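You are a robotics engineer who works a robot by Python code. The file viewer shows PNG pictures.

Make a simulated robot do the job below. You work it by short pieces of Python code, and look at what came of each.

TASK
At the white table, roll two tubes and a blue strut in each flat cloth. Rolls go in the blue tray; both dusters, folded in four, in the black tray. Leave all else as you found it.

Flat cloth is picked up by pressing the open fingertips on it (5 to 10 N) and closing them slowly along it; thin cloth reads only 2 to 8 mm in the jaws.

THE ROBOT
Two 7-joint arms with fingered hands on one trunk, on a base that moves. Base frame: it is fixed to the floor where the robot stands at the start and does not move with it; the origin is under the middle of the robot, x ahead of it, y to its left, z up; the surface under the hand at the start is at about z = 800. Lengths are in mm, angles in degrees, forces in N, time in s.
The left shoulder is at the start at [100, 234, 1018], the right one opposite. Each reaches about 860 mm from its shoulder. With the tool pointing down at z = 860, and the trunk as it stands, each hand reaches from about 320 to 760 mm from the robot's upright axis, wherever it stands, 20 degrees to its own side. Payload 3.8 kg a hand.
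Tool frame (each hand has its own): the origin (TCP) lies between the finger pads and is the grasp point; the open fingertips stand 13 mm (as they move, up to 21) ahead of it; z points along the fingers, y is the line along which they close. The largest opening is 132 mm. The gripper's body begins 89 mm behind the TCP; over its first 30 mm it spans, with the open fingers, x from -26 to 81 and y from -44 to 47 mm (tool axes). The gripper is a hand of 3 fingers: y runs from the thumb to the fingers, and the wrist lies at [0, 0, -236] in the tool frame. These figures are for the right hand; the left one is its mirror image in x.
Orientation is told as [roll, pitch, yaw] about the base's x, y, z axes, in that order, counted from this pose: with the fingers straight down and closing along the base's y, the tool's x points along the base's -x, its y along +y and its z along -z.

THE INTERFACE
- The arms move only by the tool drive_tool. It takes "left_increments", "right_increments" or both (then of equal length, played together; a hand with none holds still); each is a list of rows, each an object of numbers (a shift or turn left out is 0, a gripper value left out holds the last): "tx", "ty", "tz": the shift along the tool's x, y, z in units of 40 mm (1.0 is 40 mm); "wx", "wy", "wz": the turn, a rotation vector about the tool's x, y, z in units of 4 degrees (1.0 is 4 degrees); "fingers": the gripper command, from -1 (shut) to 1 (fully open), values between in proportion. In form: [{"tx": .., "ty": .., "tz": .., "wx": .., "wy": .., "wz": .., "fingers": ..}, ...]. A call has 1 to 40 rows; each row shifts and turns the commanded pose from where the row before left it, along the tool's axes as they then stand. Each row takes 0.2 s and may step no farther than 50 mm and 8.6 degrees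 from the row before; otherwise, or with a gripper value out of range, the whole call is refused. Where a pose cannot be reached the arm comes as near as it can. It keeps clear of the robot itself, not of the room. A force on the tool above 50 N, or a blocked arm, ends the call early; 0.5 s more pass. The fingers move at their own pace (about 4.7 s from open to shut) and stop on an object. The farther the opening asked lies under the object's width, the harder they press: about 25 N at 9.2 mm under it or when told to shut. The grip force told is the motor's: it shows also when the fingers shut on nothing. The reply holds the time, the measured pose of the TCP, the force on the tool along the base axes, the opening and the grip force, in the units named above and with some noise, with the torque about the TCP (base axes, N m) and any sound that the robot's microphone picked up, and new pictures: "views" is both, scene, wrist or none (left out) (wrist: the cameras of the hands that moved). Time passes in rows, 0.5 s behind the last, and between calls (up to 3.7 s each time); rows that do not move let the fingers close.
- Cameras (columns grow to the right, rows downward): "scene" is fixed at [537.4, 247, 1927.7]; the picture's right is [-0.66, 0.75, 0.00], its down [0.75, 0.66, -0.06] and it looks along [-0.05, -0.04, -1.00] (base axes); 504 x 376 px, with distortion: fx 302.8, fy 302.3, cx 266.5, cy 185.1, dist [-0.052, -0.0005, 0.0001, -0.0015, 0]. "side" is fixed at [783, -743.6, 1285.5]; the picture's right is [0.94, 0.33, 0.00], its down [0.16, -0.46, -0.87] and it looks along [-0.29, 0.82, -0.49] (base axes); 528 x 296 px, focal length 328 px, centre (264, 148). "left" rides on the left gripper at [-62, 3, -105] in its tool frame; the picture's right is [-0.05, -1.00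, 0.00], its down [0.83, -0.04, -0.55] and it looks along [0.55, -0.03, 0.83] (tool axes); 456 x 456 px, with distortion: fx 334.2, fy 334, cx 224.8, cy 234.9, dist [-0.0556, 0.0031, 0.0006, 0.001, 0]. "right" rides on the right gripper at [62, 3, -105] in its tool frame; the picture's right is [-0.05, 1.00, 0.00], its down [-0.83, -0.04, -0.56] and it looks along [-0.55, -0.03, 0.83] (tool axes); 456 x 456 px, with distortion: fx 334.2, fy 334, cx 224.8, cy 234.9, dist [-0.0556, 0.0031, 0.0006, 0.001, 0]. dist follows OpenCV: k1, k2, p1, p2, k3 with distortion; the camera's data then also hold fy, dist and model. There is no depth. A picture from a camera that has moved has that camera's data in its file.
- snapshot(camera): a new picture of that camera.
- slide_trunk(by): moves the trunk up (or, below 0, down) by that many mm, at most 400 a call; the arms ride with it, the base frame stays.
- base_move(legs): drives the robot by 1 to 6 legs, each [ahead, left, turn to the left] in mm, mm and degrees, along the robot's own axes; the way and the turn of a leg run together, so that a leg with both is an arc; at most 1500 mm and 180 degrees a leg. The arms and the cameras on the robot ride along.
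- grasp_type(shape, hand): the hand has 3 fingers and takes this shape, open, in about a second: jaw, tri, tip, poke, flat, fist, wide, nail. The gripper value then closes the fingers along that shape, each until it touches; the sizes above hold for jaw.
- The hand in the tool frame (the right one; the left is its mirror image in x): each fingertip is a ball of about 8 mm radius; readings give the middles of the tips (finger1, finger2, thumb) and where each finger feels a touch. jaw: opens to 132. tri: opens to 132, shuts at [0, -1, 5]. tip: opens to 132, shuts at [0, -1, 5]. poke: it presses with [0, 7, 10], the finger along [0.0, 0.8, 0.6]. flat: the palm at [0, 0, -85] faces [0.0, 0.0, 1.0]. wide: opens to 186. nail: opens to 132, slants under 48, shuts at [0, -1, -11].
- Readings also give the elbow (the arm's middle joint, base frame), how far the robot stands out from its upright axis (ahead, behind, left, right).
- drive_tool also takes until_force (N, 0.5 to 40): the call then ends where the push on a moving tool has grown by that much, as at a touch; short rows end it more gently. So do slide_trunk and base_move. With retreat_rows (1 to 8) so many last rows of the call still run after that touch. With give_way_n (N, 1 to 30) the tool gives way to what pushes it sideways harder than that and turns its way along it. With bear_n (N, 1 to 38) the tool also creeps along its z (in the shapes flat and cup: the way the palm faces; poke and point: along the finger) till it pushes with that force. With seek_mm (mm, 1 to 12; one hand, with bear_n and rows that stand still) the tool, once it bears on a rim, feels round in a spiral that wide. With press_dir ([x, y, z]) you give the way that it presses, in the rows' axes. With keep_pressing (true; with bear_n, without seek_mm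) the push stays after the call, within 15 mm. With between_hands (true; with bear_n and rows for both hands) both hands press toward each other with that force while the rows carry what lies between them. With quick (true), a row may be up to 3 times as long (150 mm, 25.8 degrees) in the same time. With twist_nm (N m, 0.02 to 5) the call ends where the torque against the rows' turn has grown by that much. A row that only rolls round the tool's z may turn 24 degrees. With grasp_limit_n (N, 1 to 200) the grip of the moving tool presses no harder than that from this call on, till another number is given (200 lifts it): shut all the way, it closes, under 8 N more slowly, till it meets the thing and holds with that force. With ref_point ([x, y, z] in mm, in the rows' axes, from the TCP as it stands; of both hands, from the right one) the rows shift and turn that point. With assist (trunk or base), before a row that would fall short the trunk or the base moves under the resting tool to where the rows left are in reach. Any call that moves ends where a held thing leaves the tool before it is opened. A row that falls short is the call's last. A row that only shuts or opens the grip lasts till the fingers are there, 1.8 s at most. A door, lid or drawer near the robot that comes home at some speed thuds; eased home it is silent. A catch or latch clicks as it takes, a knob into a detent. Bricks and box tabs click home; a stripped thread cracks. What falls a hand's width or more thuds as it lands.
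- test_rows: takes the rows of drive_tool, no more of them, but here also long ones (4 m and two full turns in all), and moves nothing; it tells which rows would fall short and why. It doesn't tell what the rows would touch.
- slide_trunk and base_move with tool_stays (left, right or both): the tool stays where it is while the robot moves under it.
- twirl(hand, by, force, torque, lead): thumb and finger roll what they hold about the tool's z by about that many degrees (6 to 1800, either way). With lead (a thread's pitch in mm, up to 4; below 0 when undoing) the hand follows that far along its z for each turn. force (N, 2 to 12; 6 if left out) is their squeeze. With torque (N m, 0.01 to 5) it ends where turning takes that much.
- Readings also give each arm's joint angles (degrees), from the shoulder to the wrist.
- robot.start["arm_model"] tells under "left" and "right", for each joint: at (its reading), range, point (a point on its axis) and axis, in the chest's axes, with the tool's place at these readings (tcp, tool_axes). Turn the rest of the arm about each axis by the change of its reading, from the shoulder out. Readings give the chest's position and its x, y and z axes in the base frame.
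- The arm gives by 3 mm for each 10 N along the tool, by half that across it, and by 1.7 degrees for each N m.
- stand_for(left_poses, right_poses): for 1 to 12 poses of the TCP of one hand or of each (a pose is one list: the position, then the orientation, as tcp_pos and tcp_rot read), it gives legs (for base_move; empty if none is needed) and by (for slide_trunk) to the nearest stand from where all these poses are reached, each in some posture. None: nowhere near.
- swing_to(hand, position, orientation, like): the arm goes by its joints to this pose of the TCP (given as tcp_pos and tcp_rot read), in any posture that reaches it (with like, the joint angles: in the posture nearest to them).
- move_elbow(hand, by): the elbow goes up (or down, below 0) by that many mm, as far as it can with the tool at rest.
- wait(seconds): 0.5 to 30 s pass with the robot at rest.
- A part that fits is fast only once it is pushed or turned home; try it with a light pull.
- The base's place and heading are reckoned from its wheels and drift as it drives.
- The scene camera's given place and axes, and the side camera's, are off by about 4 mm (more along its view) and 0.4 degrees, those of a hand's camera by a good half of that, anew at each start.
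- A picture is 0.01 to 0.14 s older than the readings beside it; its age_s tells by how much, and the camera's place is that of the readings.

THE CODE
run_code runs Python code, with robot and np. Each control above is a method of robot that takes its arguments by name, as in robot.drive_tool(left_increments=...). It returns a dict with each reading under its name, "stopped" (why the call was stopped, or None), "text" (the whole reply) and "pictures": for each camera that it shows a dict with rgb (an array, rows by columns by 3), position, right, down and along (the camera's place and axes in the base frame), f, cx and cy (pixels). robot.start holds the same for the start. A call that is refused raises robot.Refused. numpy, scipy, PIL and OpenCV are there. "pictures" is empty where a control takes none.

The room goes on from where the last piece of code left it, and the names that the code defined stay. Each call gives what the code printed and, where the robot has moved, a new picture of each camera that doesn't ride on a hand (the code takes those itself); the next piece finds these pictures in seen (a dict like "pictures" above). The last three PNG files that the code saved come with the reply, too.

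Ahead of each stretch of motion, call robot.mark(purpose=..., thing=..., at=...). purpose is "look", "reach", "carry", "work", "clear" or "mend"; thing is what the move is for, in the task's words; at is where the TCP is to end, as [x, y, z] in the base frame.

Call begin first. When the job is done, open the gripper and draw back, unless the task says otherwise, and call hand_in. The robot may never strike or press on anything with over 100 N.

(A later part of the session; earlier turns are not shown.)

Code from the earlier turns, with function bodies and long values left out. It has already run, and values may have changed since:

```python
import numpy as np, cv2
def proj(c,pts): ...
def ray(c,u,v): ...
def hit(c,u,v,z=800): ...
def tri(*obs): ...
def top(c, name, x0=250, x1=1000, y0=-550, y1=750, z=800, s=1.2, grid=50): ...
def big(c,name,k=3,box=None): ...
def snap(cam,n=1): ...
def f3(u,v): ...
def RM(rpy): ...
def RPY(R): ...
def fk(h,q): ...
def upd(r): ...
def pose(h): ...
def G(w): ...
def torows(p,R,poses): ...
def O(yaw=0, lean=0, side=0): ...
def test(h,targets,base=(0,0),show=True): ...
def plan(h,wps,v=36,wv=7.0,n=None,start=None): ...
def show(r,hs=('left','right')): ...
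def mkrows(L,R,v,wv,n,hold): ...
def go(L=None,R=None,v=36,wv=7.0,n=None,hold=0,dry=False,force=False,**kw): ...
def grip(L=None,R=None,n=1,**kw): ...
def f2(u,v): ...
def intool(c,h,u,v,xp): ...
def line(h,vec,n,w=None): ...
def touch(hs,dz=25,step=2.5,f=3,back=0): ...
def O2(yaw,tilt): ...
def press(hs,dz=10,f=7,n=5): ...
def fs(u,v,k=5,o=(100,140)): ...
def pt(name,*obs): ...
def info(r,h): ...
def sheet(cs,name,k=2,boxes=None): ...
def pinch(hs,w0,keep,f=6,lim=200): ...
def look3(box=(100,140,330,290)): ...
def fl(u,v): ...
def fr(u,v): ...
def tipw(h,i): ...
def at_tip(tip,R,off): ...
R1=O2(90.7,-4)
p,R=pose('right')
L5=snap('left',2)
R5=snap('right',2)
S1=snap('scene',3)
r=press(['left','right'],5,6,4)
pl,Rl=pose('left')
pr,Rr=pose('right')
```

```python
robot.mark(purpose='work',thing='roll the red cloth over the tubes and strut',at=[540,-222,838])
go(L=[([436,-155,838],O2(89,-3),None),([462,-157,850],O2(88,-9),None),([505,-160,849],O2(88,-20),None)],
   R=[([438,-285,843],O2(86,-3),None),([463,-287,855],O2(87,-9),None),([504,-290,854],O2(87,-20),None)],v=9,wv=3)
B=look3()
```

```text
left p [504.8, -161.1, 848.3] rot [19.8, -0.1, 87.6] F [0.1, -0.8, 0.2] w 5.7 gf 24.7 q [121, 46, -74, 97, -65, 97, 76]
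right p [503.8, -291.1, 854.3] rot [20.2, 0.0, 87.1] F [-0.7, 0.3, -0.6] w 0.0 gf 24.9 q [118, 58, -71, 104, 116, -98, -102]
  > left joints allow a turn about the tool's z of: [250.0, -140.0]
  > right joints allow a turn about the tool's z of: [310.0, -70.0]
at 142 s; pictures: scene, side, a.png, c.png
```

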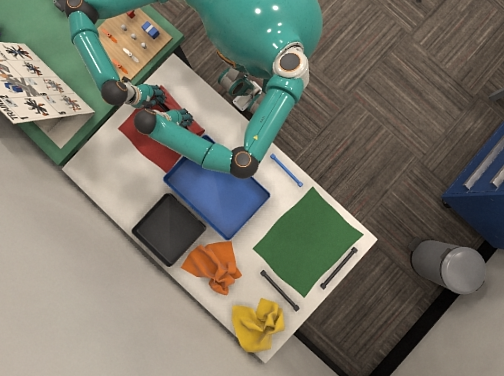

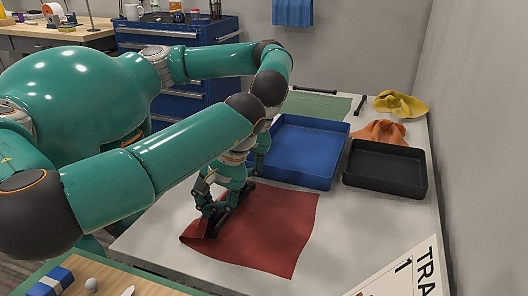

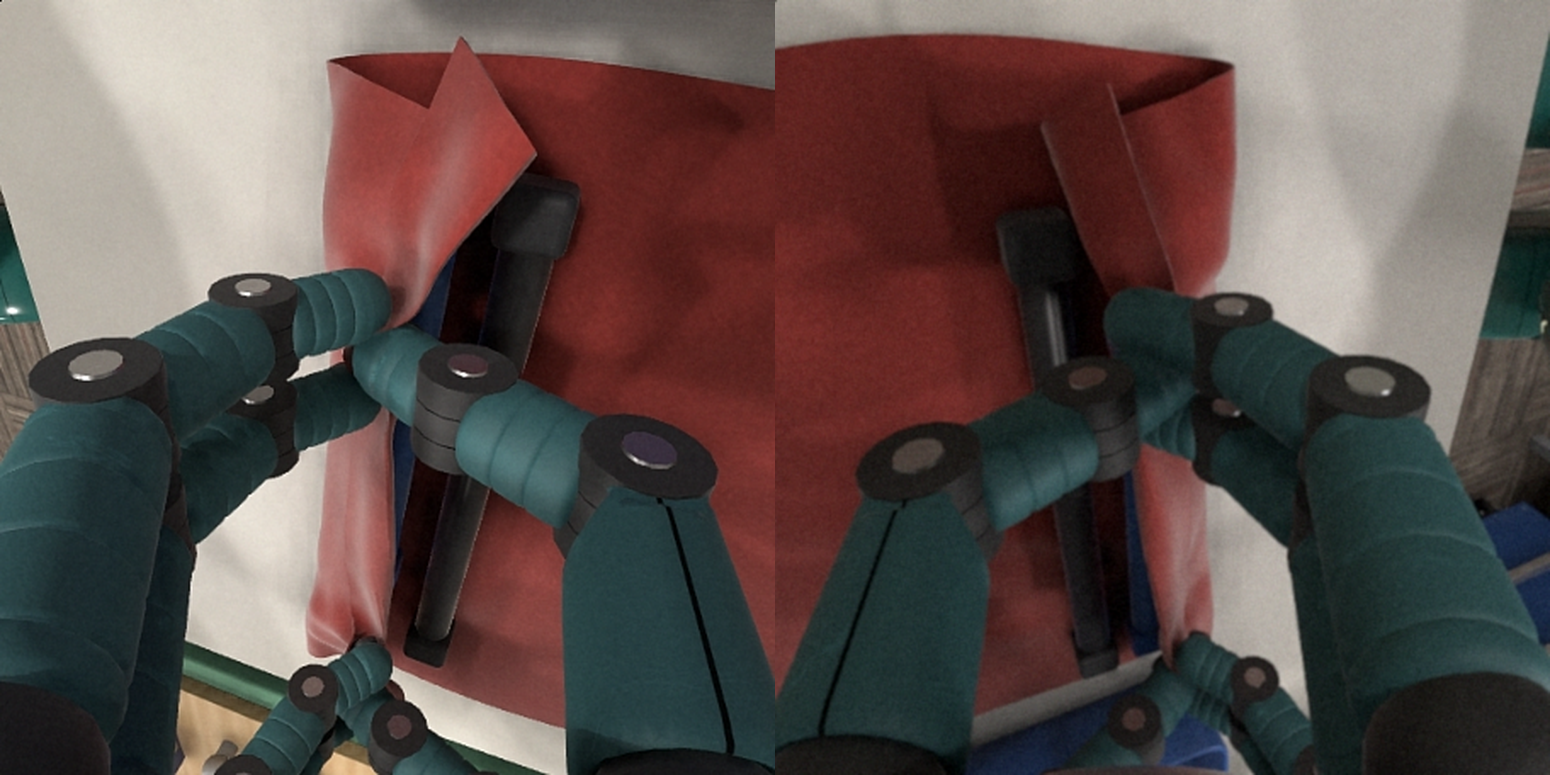

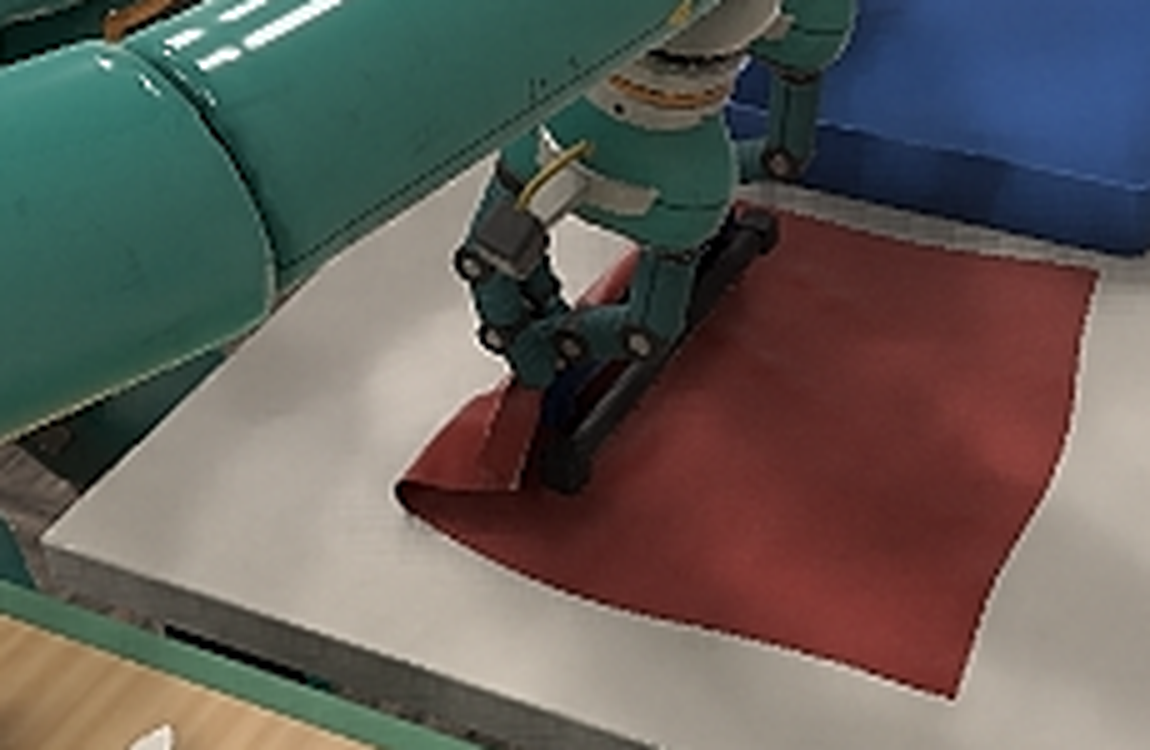

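```python
go(L=[([530,-163,844],O2(87,-28),None),([548,-165,833],O2(87,-34),None)],
   R=[([526,-293,849],O2(86,-28),None),([543,-295,838],O2(86,-34),None)],v=8,wv=3)
B=look3()
```

```text
STOPPED stopped in row 6 (right hand): the held thing left the tool; the commanded pose is now the measured one
left p [543.0, -163.6, 837.0] rot [32.7, 0.1, 87.3] F [0.0, -0.7, 0.5] w 5.7 gf 24.8 q [120, 38, -78, 73, -58, 106, 62]
right p [538.6, -293.6, 840.7] rot [32.6, -0.1, 86.0] F [-0.6, 0.3, -0.6] w 0.0 gf 22.4 q [115, 51, -72, 84, 121, -106, -113]
  > left joints allow a turn about the tool's z of: [240.0, -140.0]
  > right joints allow a turn about the tool's z of: [310.0, -60.0]
  > stopped in row 6 (right hand): the held thing left the tool; the commanded pose is now the measured one
at 144 s; pictures: scene, side, a.png, c.png
```

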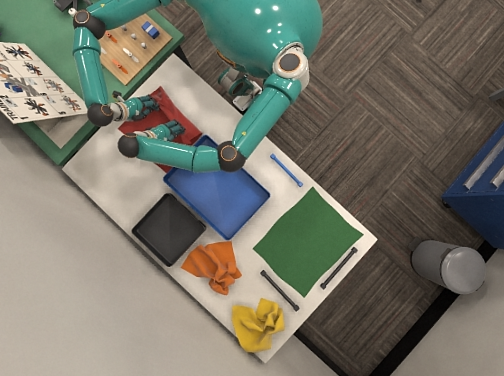

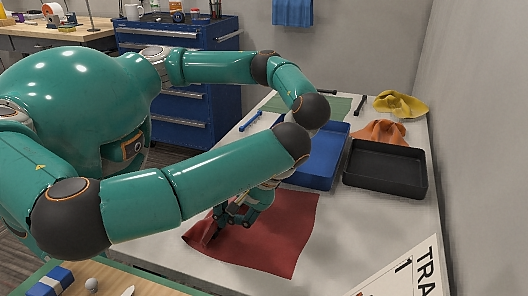

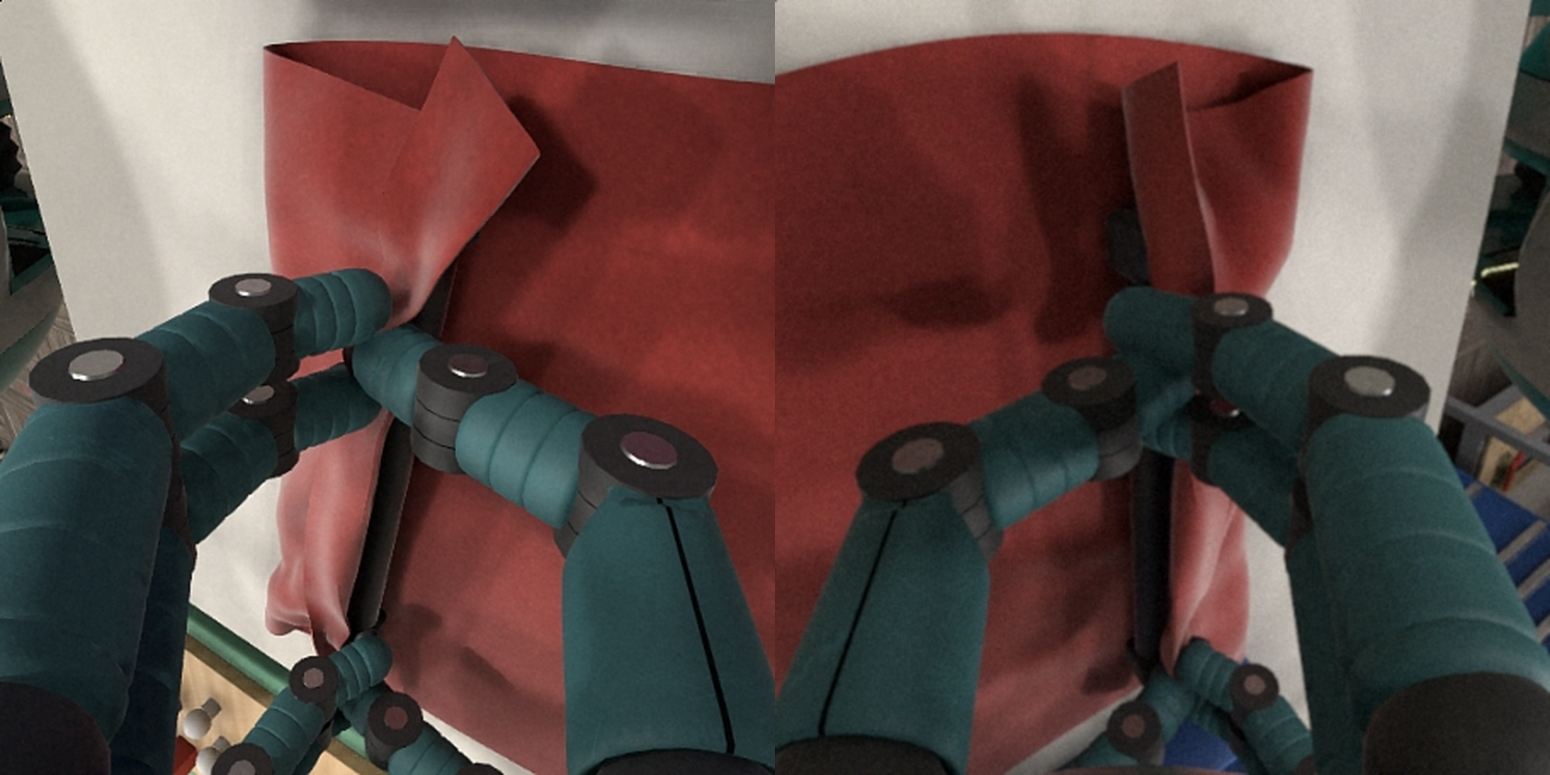

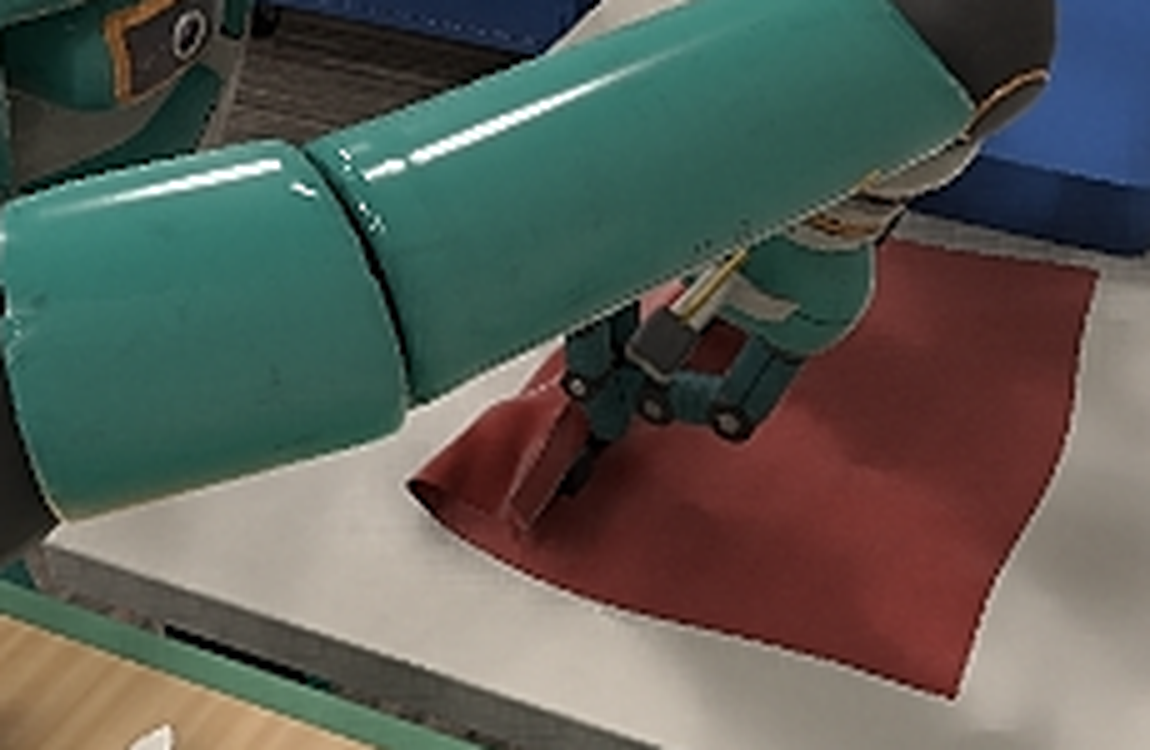

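```python
go(L=[([551,-165,830],O2(87,-34),None)],n=2)
robot.mark(purpose='reach',thing='far edge of the red cloth',at=[680,-228,815])
grip(L=18,R=18)
go(L=[([575,-165,843],O2(87,-32),26),([630,-162,860],O2(88,-12),26),([668,-160,848],O2(89,0),26)],
   R=[([565,-295,852],O2(86,-32),26),([628,-300,865],O2(86,-12),26),([672,-302,852],O2(87,0),26)],v=22,wv=6)
S1=snap('scene',4); top(S1,'b.png',420,740,-420,-60,812,3,20)
B=look3()
```

```text
left p [551.1, -164.4, 830.1] rot [33.8, 0.0, 86.7] F [-0.4, -0.4, 0.5] w 5.7 gf 24.7 q [122, 37, -82, 69, -56, 105, 58]
  > left joints allow a turn about the tool's z of: [230.0, -140.0]
left p [551.2, -164.4, 830.1] rot [33.8, 0.0, 86.8] F [0.2, -0.3, 0.4] w 18.3 gf 0.0 q [122, 37, -82, 69, -56, 105, 58]
right p [538.6, -293.7, 840.7] rot [32.6, -0.1, 86.0] F [-0.4, 0.2, -0.2] w 19.1 gf 0.0 q [115, 51, -72, 84, 121, -106, -113]
  > left joints allow a turn about the tool's z of: [230.0, -140.0]
  > right joints allow a turn about the tool's z of: [310.0, -60.0]
left p [668.2, -160.1, 847.9] rot [0.0, -0.1, 89.0] F [0.0, -0.1, 0.3] w 25.4 gf 0.0 q [129, 41, -84, 74, -78, 88, 59]
right p [672.0, -301.6, 852.4] rot [-0.1, -0.1, 86.9] F [-0.3, -0.2, -0.1] w 26.2 gf 0.2 q [124, 52, -78, 80, 99, -92, -121]
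  > left joints allow a turn about the tool's z of: [230.0, -140.0]
  > right joints allow a turn about the tool's z of: [300.0, -50.0]
at 148 s; pictures: scene, side, b.png, a.png, c.png
```

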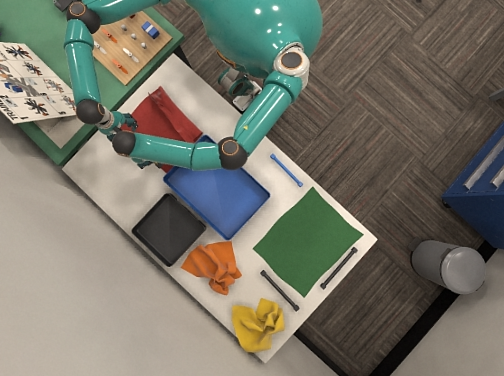

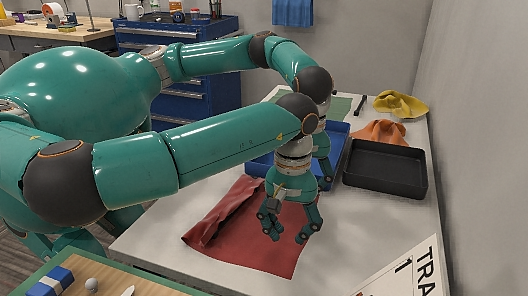

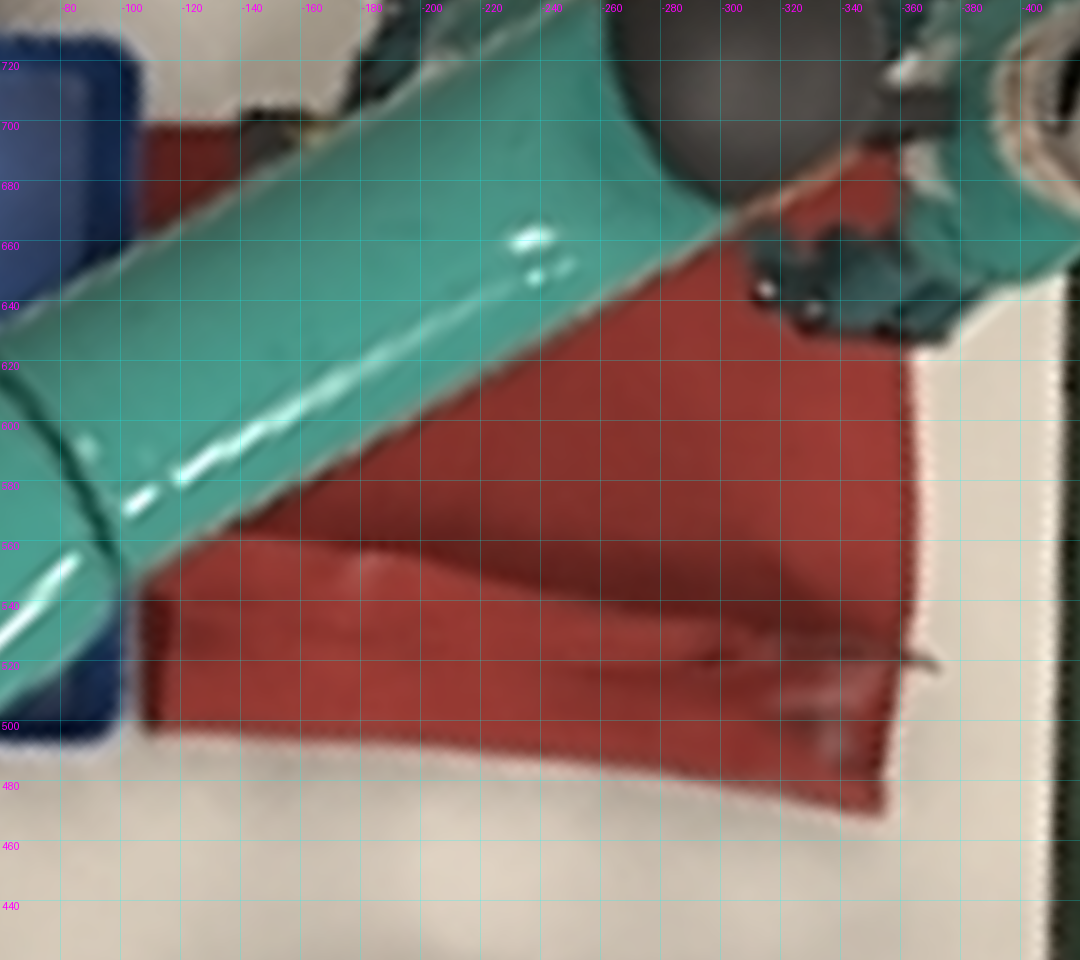

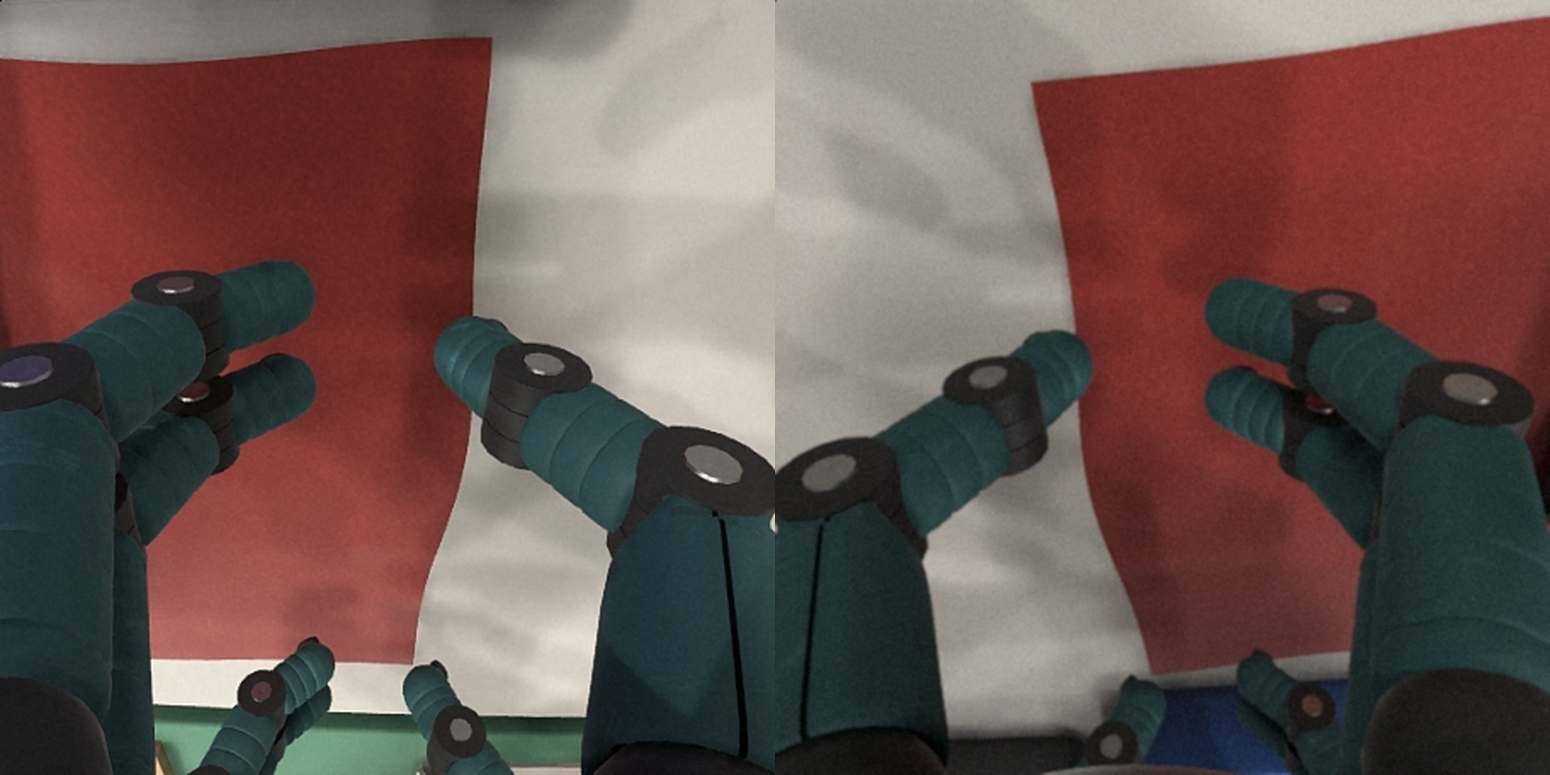

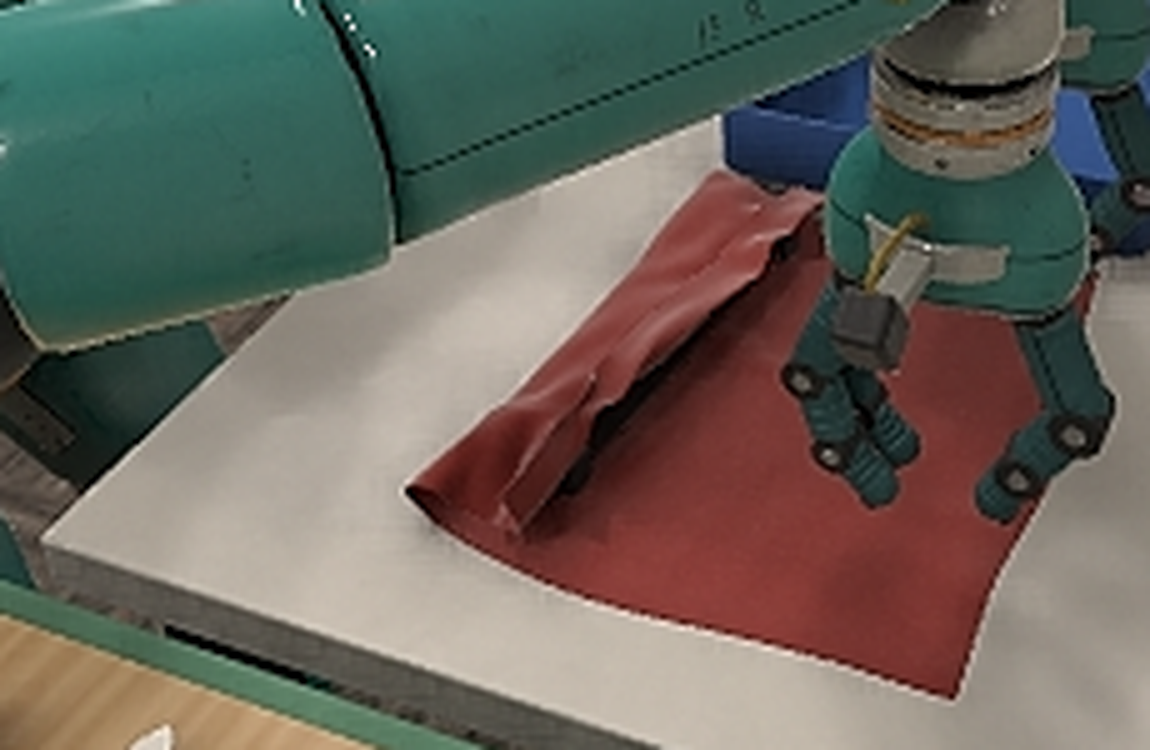

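```python
eL=[hit(B[0],*fl(u,v),798) for u,v in[(491,38),(476,220),(473,300)]]; eR=[hit(B[1],*fr(u,v),804) for u,v in[(1032,84),(1062,220),(1074,310)]]
print(np.round(eL,1),np.round(eR,1))
def edge_x(E,y): E=np.array(E); i=np.argsort(E[:,1]); return np.interp(y,E[i,1],E[i,0])
w=23; yl,yr=-152,-300
xl=edge_x(eL,yl)-4-(w/2+8.5); xr=edge_x(eR,yr)-4-(w/2+8.5); print(xl,xr)
go(L=[([xl,yl,819],O2(90,0),w)],R=[([xr,yr,824],O2(87,0),w)],n=4)
r=press(['left','right'],5,6,4)
robot.mark(purpose='work',thing='pinch up the far edge of the red cloth',at=[660,-226,815])
pinch(['left','right'],w,+1)
pl,Rl=pose('left');pr,Rr=pose('right')
go(L=[(pl+[-4,0,18],Rl,None)],R=[(pr+[-4,0,18],Rr,None)],v=9)
B=look3()
```

```text
[[ 691.5  -98.5  798. ]
 [ 693.  -141.2  798. ]
 [ 694.9 -164.6  798. ]] [[ 696.4 -356.6  804. ]
 [ 695.5 -323.6  804. ]
 [ 697.1 -297.3  804. ]]
669.8957769340437 672.9461181570097
left p [669.6, -152.2, 818.5] rot [0.0, 0.0, 90.3] F [0.4, -0.2, 0.3] w 22.9 gf 0.1 q [126, 42, -85, 75, -79, 86, 60]
right p [672.9, -300.6, 824.1] rot [-0.1, -0.1, 86.9] F [-0.3, -0.3, 0.0] w 24.4 gf 0.1 q [121, 51, -79, 81, 97, -89, -120]
  > left joints allow a turn about the tool's z of: [230.0, -110.0]
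  > right joints allow a turn about the tool's z of: [290.0, -50.0]
left p [668.8, -152.3, 810.3] rot [0.0, 0.0, 90.3] F [1.1, 0.7, 6.6] w 23.1 gf 0.1 q [125, 42, -85, 76, -80, 85, 60]
right p [672.8, -300.4, 818.0] rot [-0.3, -0.2, 86.9] F [0.2, -0.7, 6.0] w 22.1 gf 0.0 q [120, 51, -79, 81, 96, -89, -120]
  > left joints allow a turn about the tool's z of: [230.0, -110.0]
  > right joints allow a turn about the tool's z of: [290.0, -50.0]
None
None
left p [658.5, -153.0, 810.4] rot [0.0, 0.3, 90.3] F [0.5, -1.9, 6.8] w 0.0 gf 24.9 q [125, 43, -85, 79, -80, 84, 62]
right p [662.6, -299.2, 818.0] rot [-0.1, -0.1, 87.0] F [0.4, 1.4, 5.0] w 0.0 gf 25.2 q [120, 52, -78, 84, 96, -89, -118]
  > left joints allow a turn about the tool's z of: [230.0, -110.0]
  > right joints allow a turn about the tool's z of: [290.0, -50.0]
   tips [[-11.9, 0.9, 4.3], [12.3, 2.2, 5.2], [0.0, -0.9, 1.8]] touch None t 153.1
   tips [[12.3, 3.4, 4.7], [-12.1, 4.0, 5.1], [0.5, -6.2, 4.6]] touch None t 153.1
left p [655.3, -152.1, 825.6] rot [0.0, 0.1, 90.3] F [0.3, -1.5, 0.2] w 0.0 gf 25.0 q [126, 44, -84, 80, -79, 86, 63]
right p [658.6, -299.7, 832.8] rot [0.1, 0.1, 87.0] F [0.1, 1.2, -0.6] w 0.0 gf 24.4 q [121, 53, -78, 85, 97, -90, -118]
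  > left joints allow a turn about the tool's z of: [230.0, -110.0]
  > right joints allow a turn about the tool's z of: [290.0, -50.0]
at 156 s; pictures: scene, side, a.png, c.png
```

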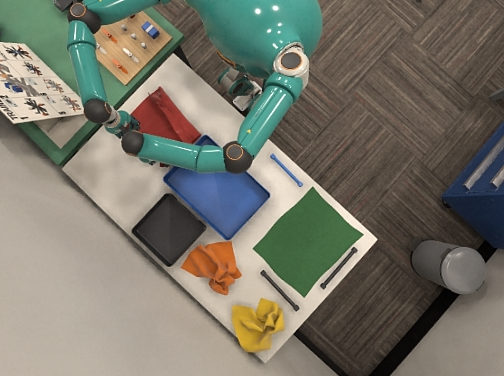

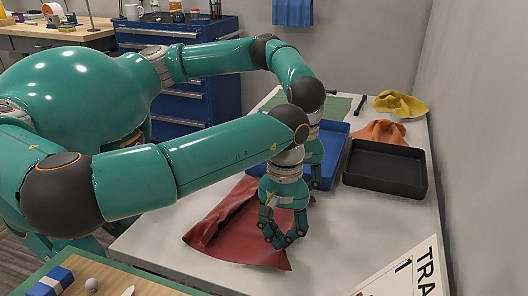

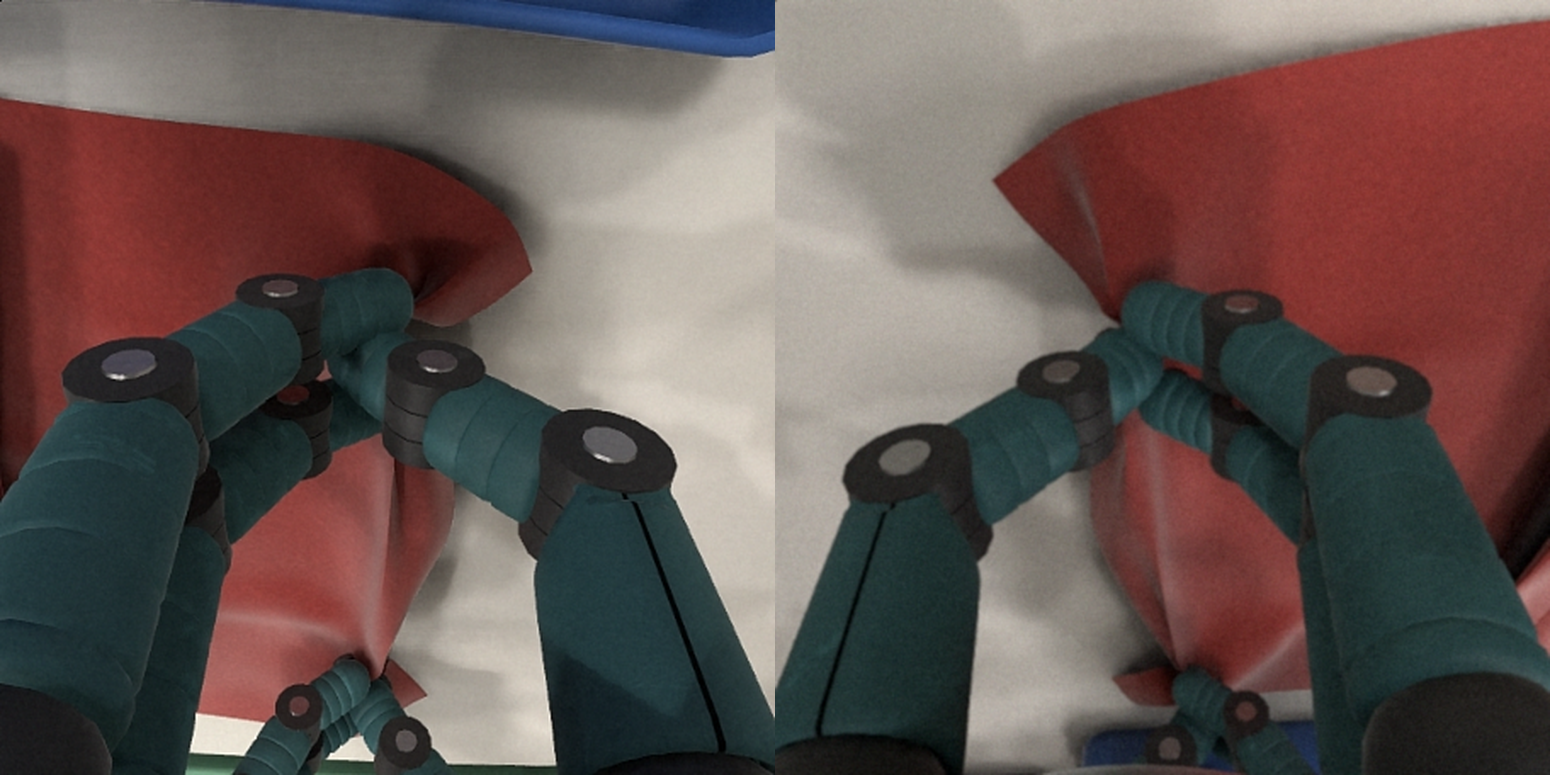

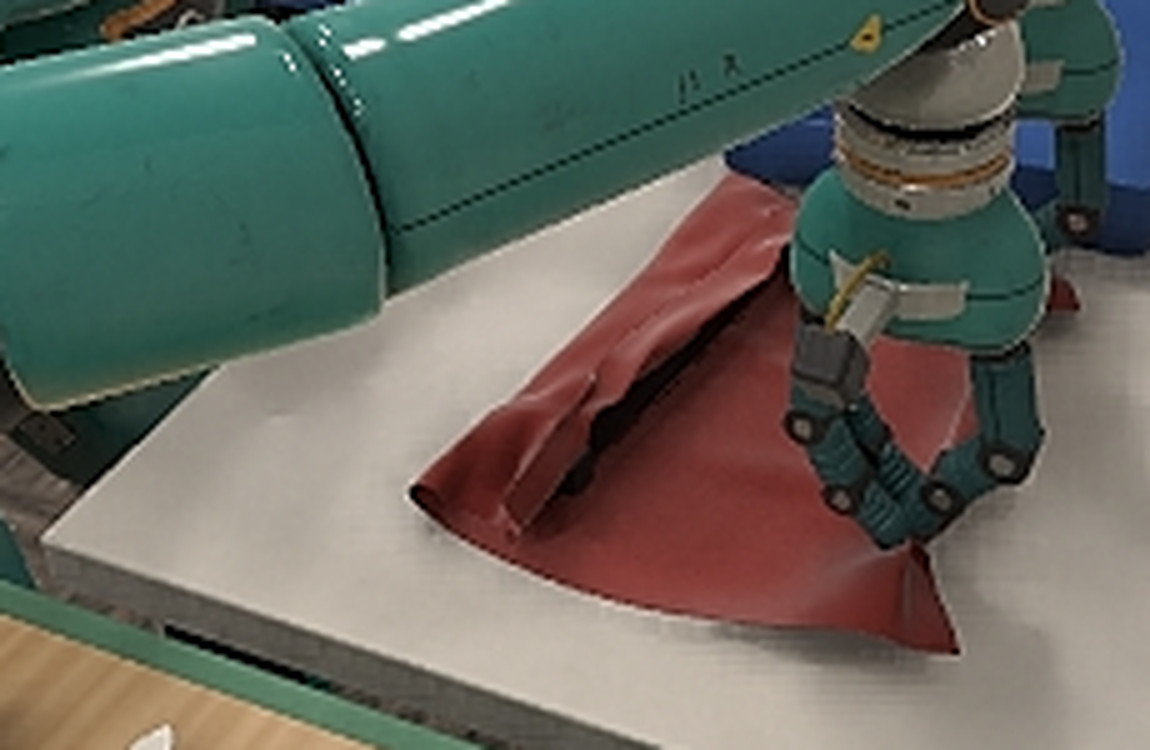

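```python
robot.mark(purpose='work',thing='wind the rest of the red cloth round the bundle',at=[445,-222,822])
go(L=[([635,-153,848],O2(90,3),None),([595,-153,865],O2(89,8),None),([530,-151,868],O2(88,14),None)],
   R=[([637,-298,853],O2(87,3),None),([594,-296,870],O2(87,8),None),([524,-294,873],O2(86,14),None)],v=14,wv=3)
B=look3()
```

```text
left p [530.1, -150.5, 868.3] rot [-13.9, 0.1, 88.1] F [0.3, 0.1, -0.1] w 0.0 gf 2.9 q [134, 55, -83, 122, -88, 83, 94]
right p [523.8, -294.3, 872.7] rot [-13.8, 0.1, 85.9] F [0.1, -0.1, -0.3] w 0.0 gf 25.2 q [127, 64, -75, 128, 92, -90, -83]
  > left joints allow a turn about the tool's z of: [260.0, -80.0]
  > right joints allow a turn about the tool's z of: [250.0, -80.0]
at 161 s; pictures: scene, side, a.png, c.png
```

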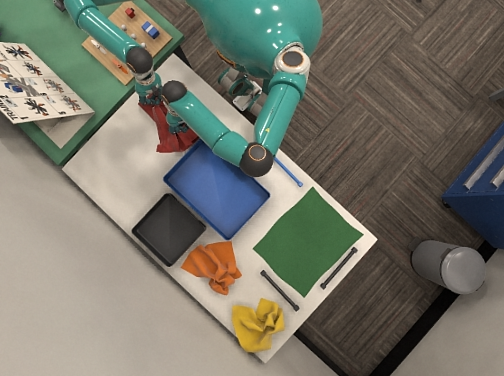

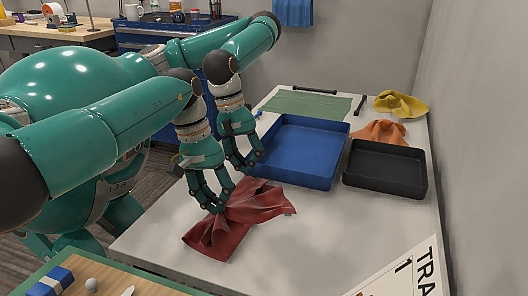

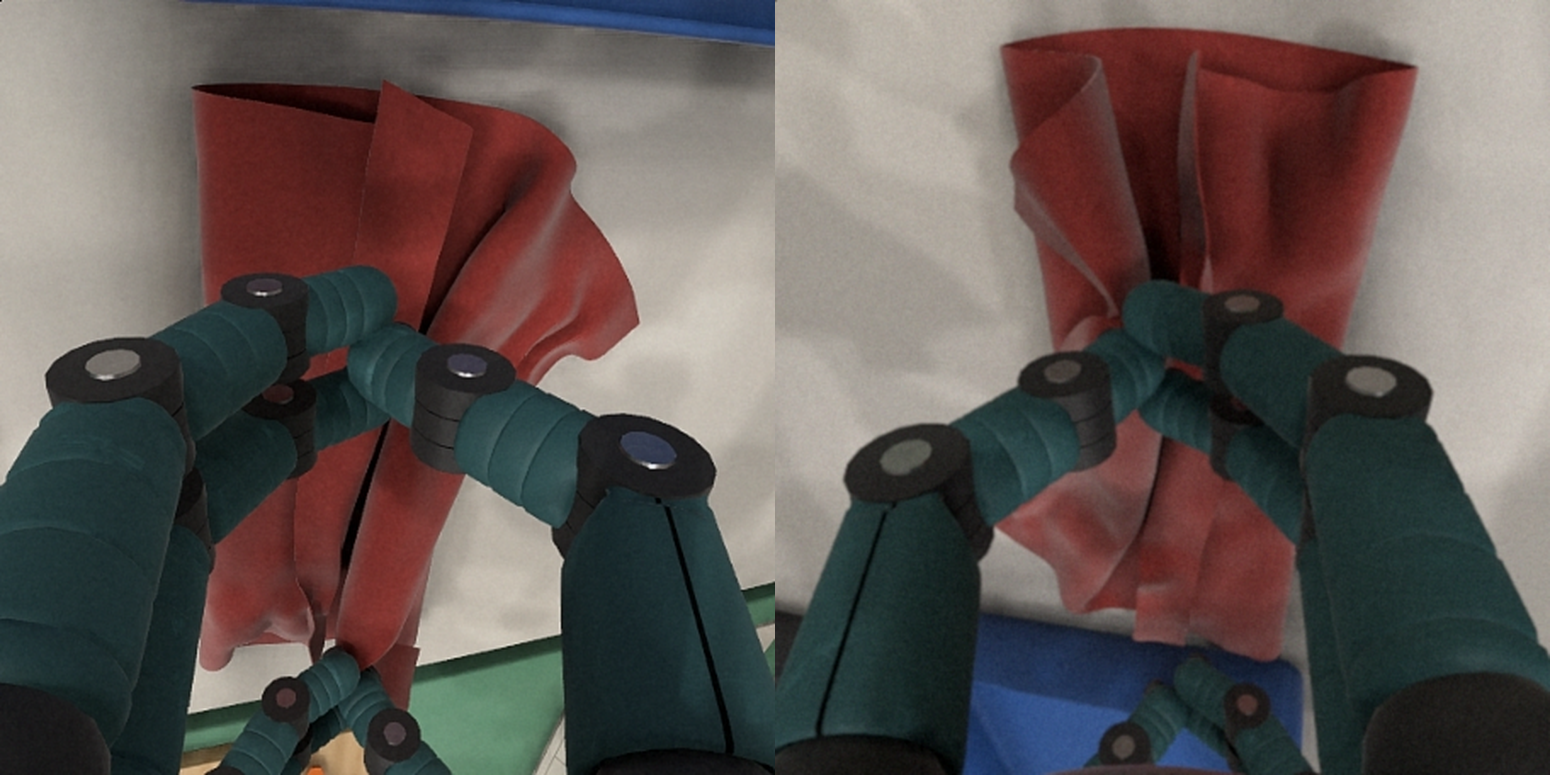

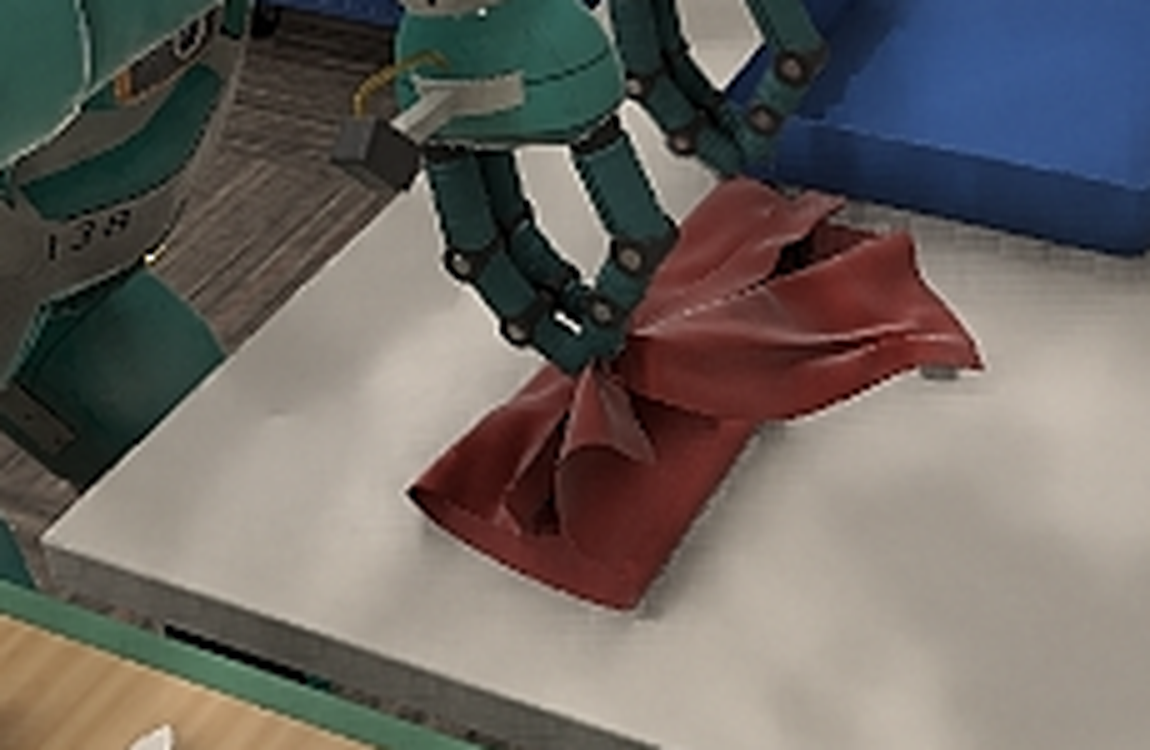

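```python
L5=snap('left',3); top(L5,'a.png',460,720,-340,-60,800,3.5,20)
print(hit(L5,*fl(638,322),799))
```

```text
[ 650.87382301 -184.86416302  799.        ]
at 166 s; pictures: a.png
```

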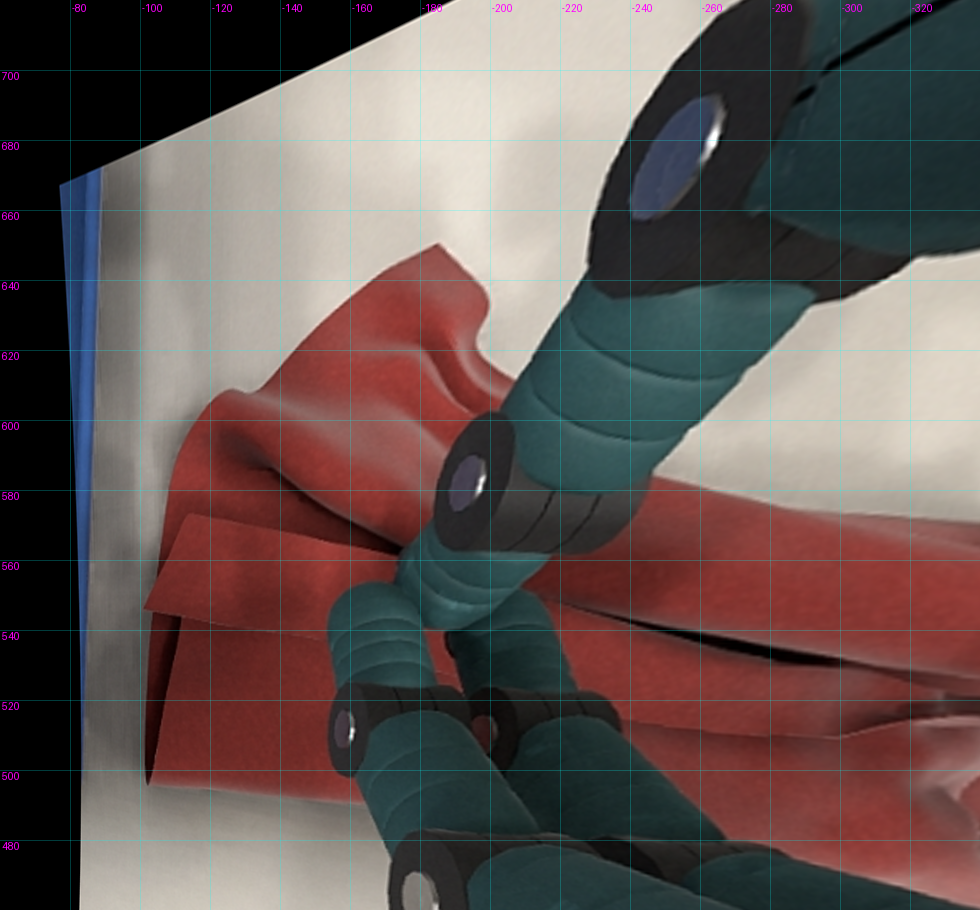

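```python
robot.mark(purpose='mend',thing='slipped far corner of the red cloth',at=[622,-180,811])
go(L=[([590,-165,866],O2(84,4),28),([622,-179,838],O2(82,0),28)],n=6)
L5=snap('left',2); big(L5,'a.png',2); top(L5,'b.png',540,700,-280,-80,800,4,20)
```

```text
left p [622.1, -179.9, 837.1] rot [0.0, 0.0, 82.0] F [0.1, 0.0, 0.1] w 28.8 gf 0.1 q [128, 43, -83, 85, -79, 87, 62]
  > left joints allow a turn about the tool's z of: [230.0, -110.0]
at 168 s; pictures: scene, side, a.png, b.png
```

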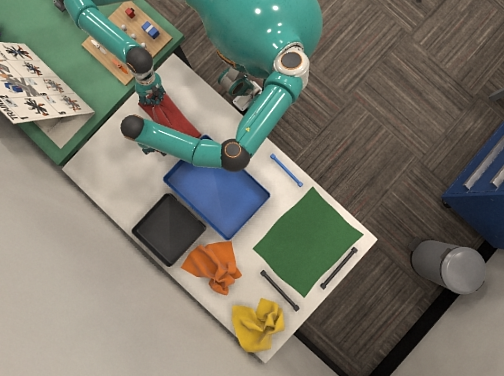

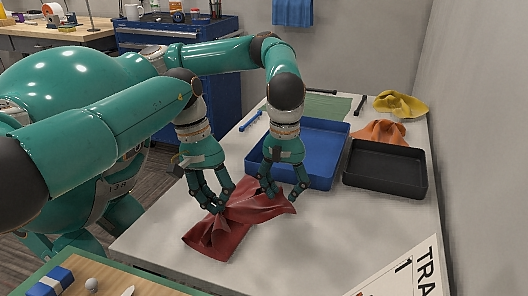

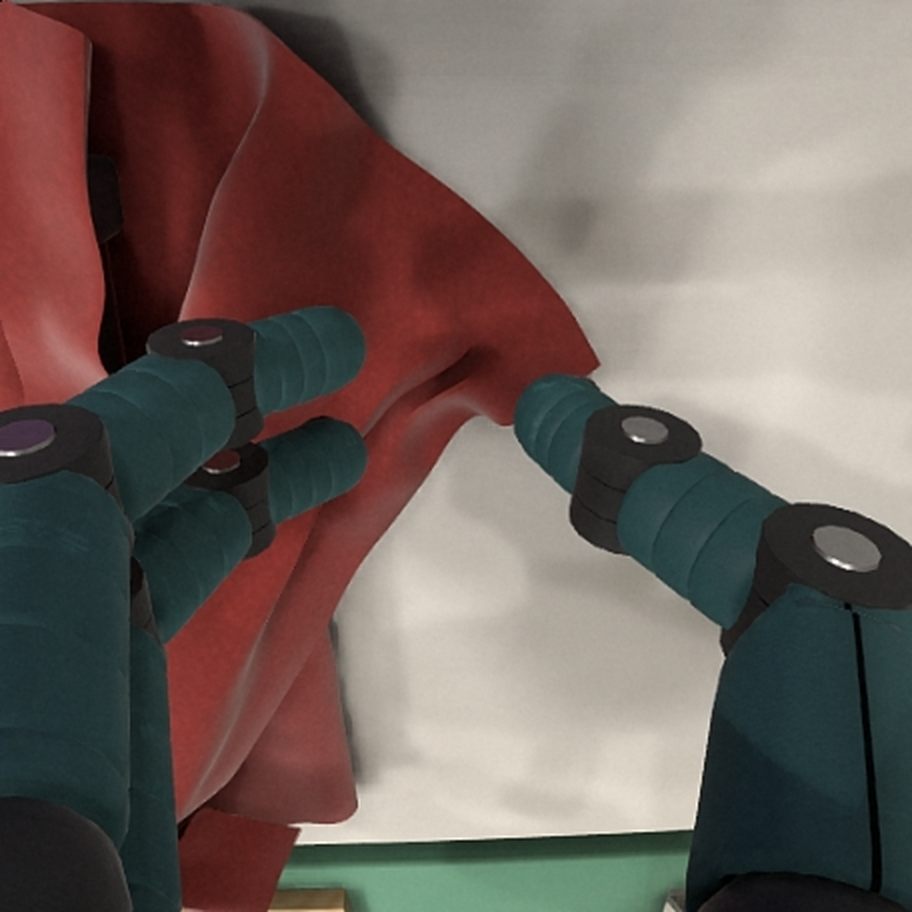

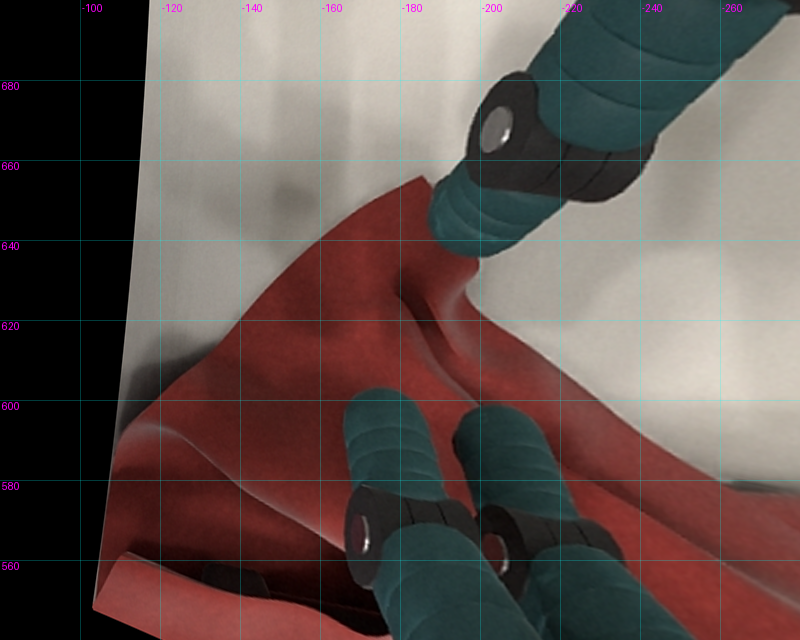

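```python
go(L=[([627,-177,819],O2(79,0),30)],n=3)
press(['left'],6,6,4)
pinch(['left'],30,+1)
pl,Rl=pose('left')
r=go(L=[(pl+[-4,4,20],Rl,None)],v=10); info(r,'left')
B=look3()
```

```text
left p [626.5, -176.7, 819.6] rot [0.0, 0.1, 78.8] F [-0.1, 0.0, 0.3] w 30.4 gf 0.0 q [126, 42, -83, 85, -80, 86, 58]
  > left joints allow a turn about the tool's z of: [230.0, -140.0]
left p [626.4, -177.0, 810.6] rot [-0.1, 0.2, 78.8] F [0.1, 1.6, 7.4] w 29.2 gf 0.0 q [125, 42, -84, 85, -81, 85, 58]
  > left joints allow a turn about the tool's z of: [230.0, -110.0]
None
left p [613.3, -175.4, 810.5] rot [-0.2, 0.3, 78.7] F [0.1, -0.3, 4.7] w 0.0 gf 25.4 q [125, 44, -83, 89, -81, 84, 61]
  > left joints allow a turn about the tool's z of: [230.0, -110.0]
   tips [[-11.6, 3.8, 4.6], [11.8, 4.8, 4.9], [0.7, -6.6, 3.3]] touch None t 177.2
left p [609.3, -170.4, 828.8] rot [0.0, 0.2, 78.8] F [0.4, 0.0, 0.0] w 0.0 gf 25.0 q [126, 45, -82, 90, -80, 86, 61]
  > left joints allow a turn about the tool's z of: [230.0, -110.0]
   tips [[-11.6, 3.8, 4.6], [11.8, 4.8, 4.9], [-0.1, -6.0, 4.6]] touch None t 178.5
at 180 s; pictures: scene, side, a.png, c.png
```

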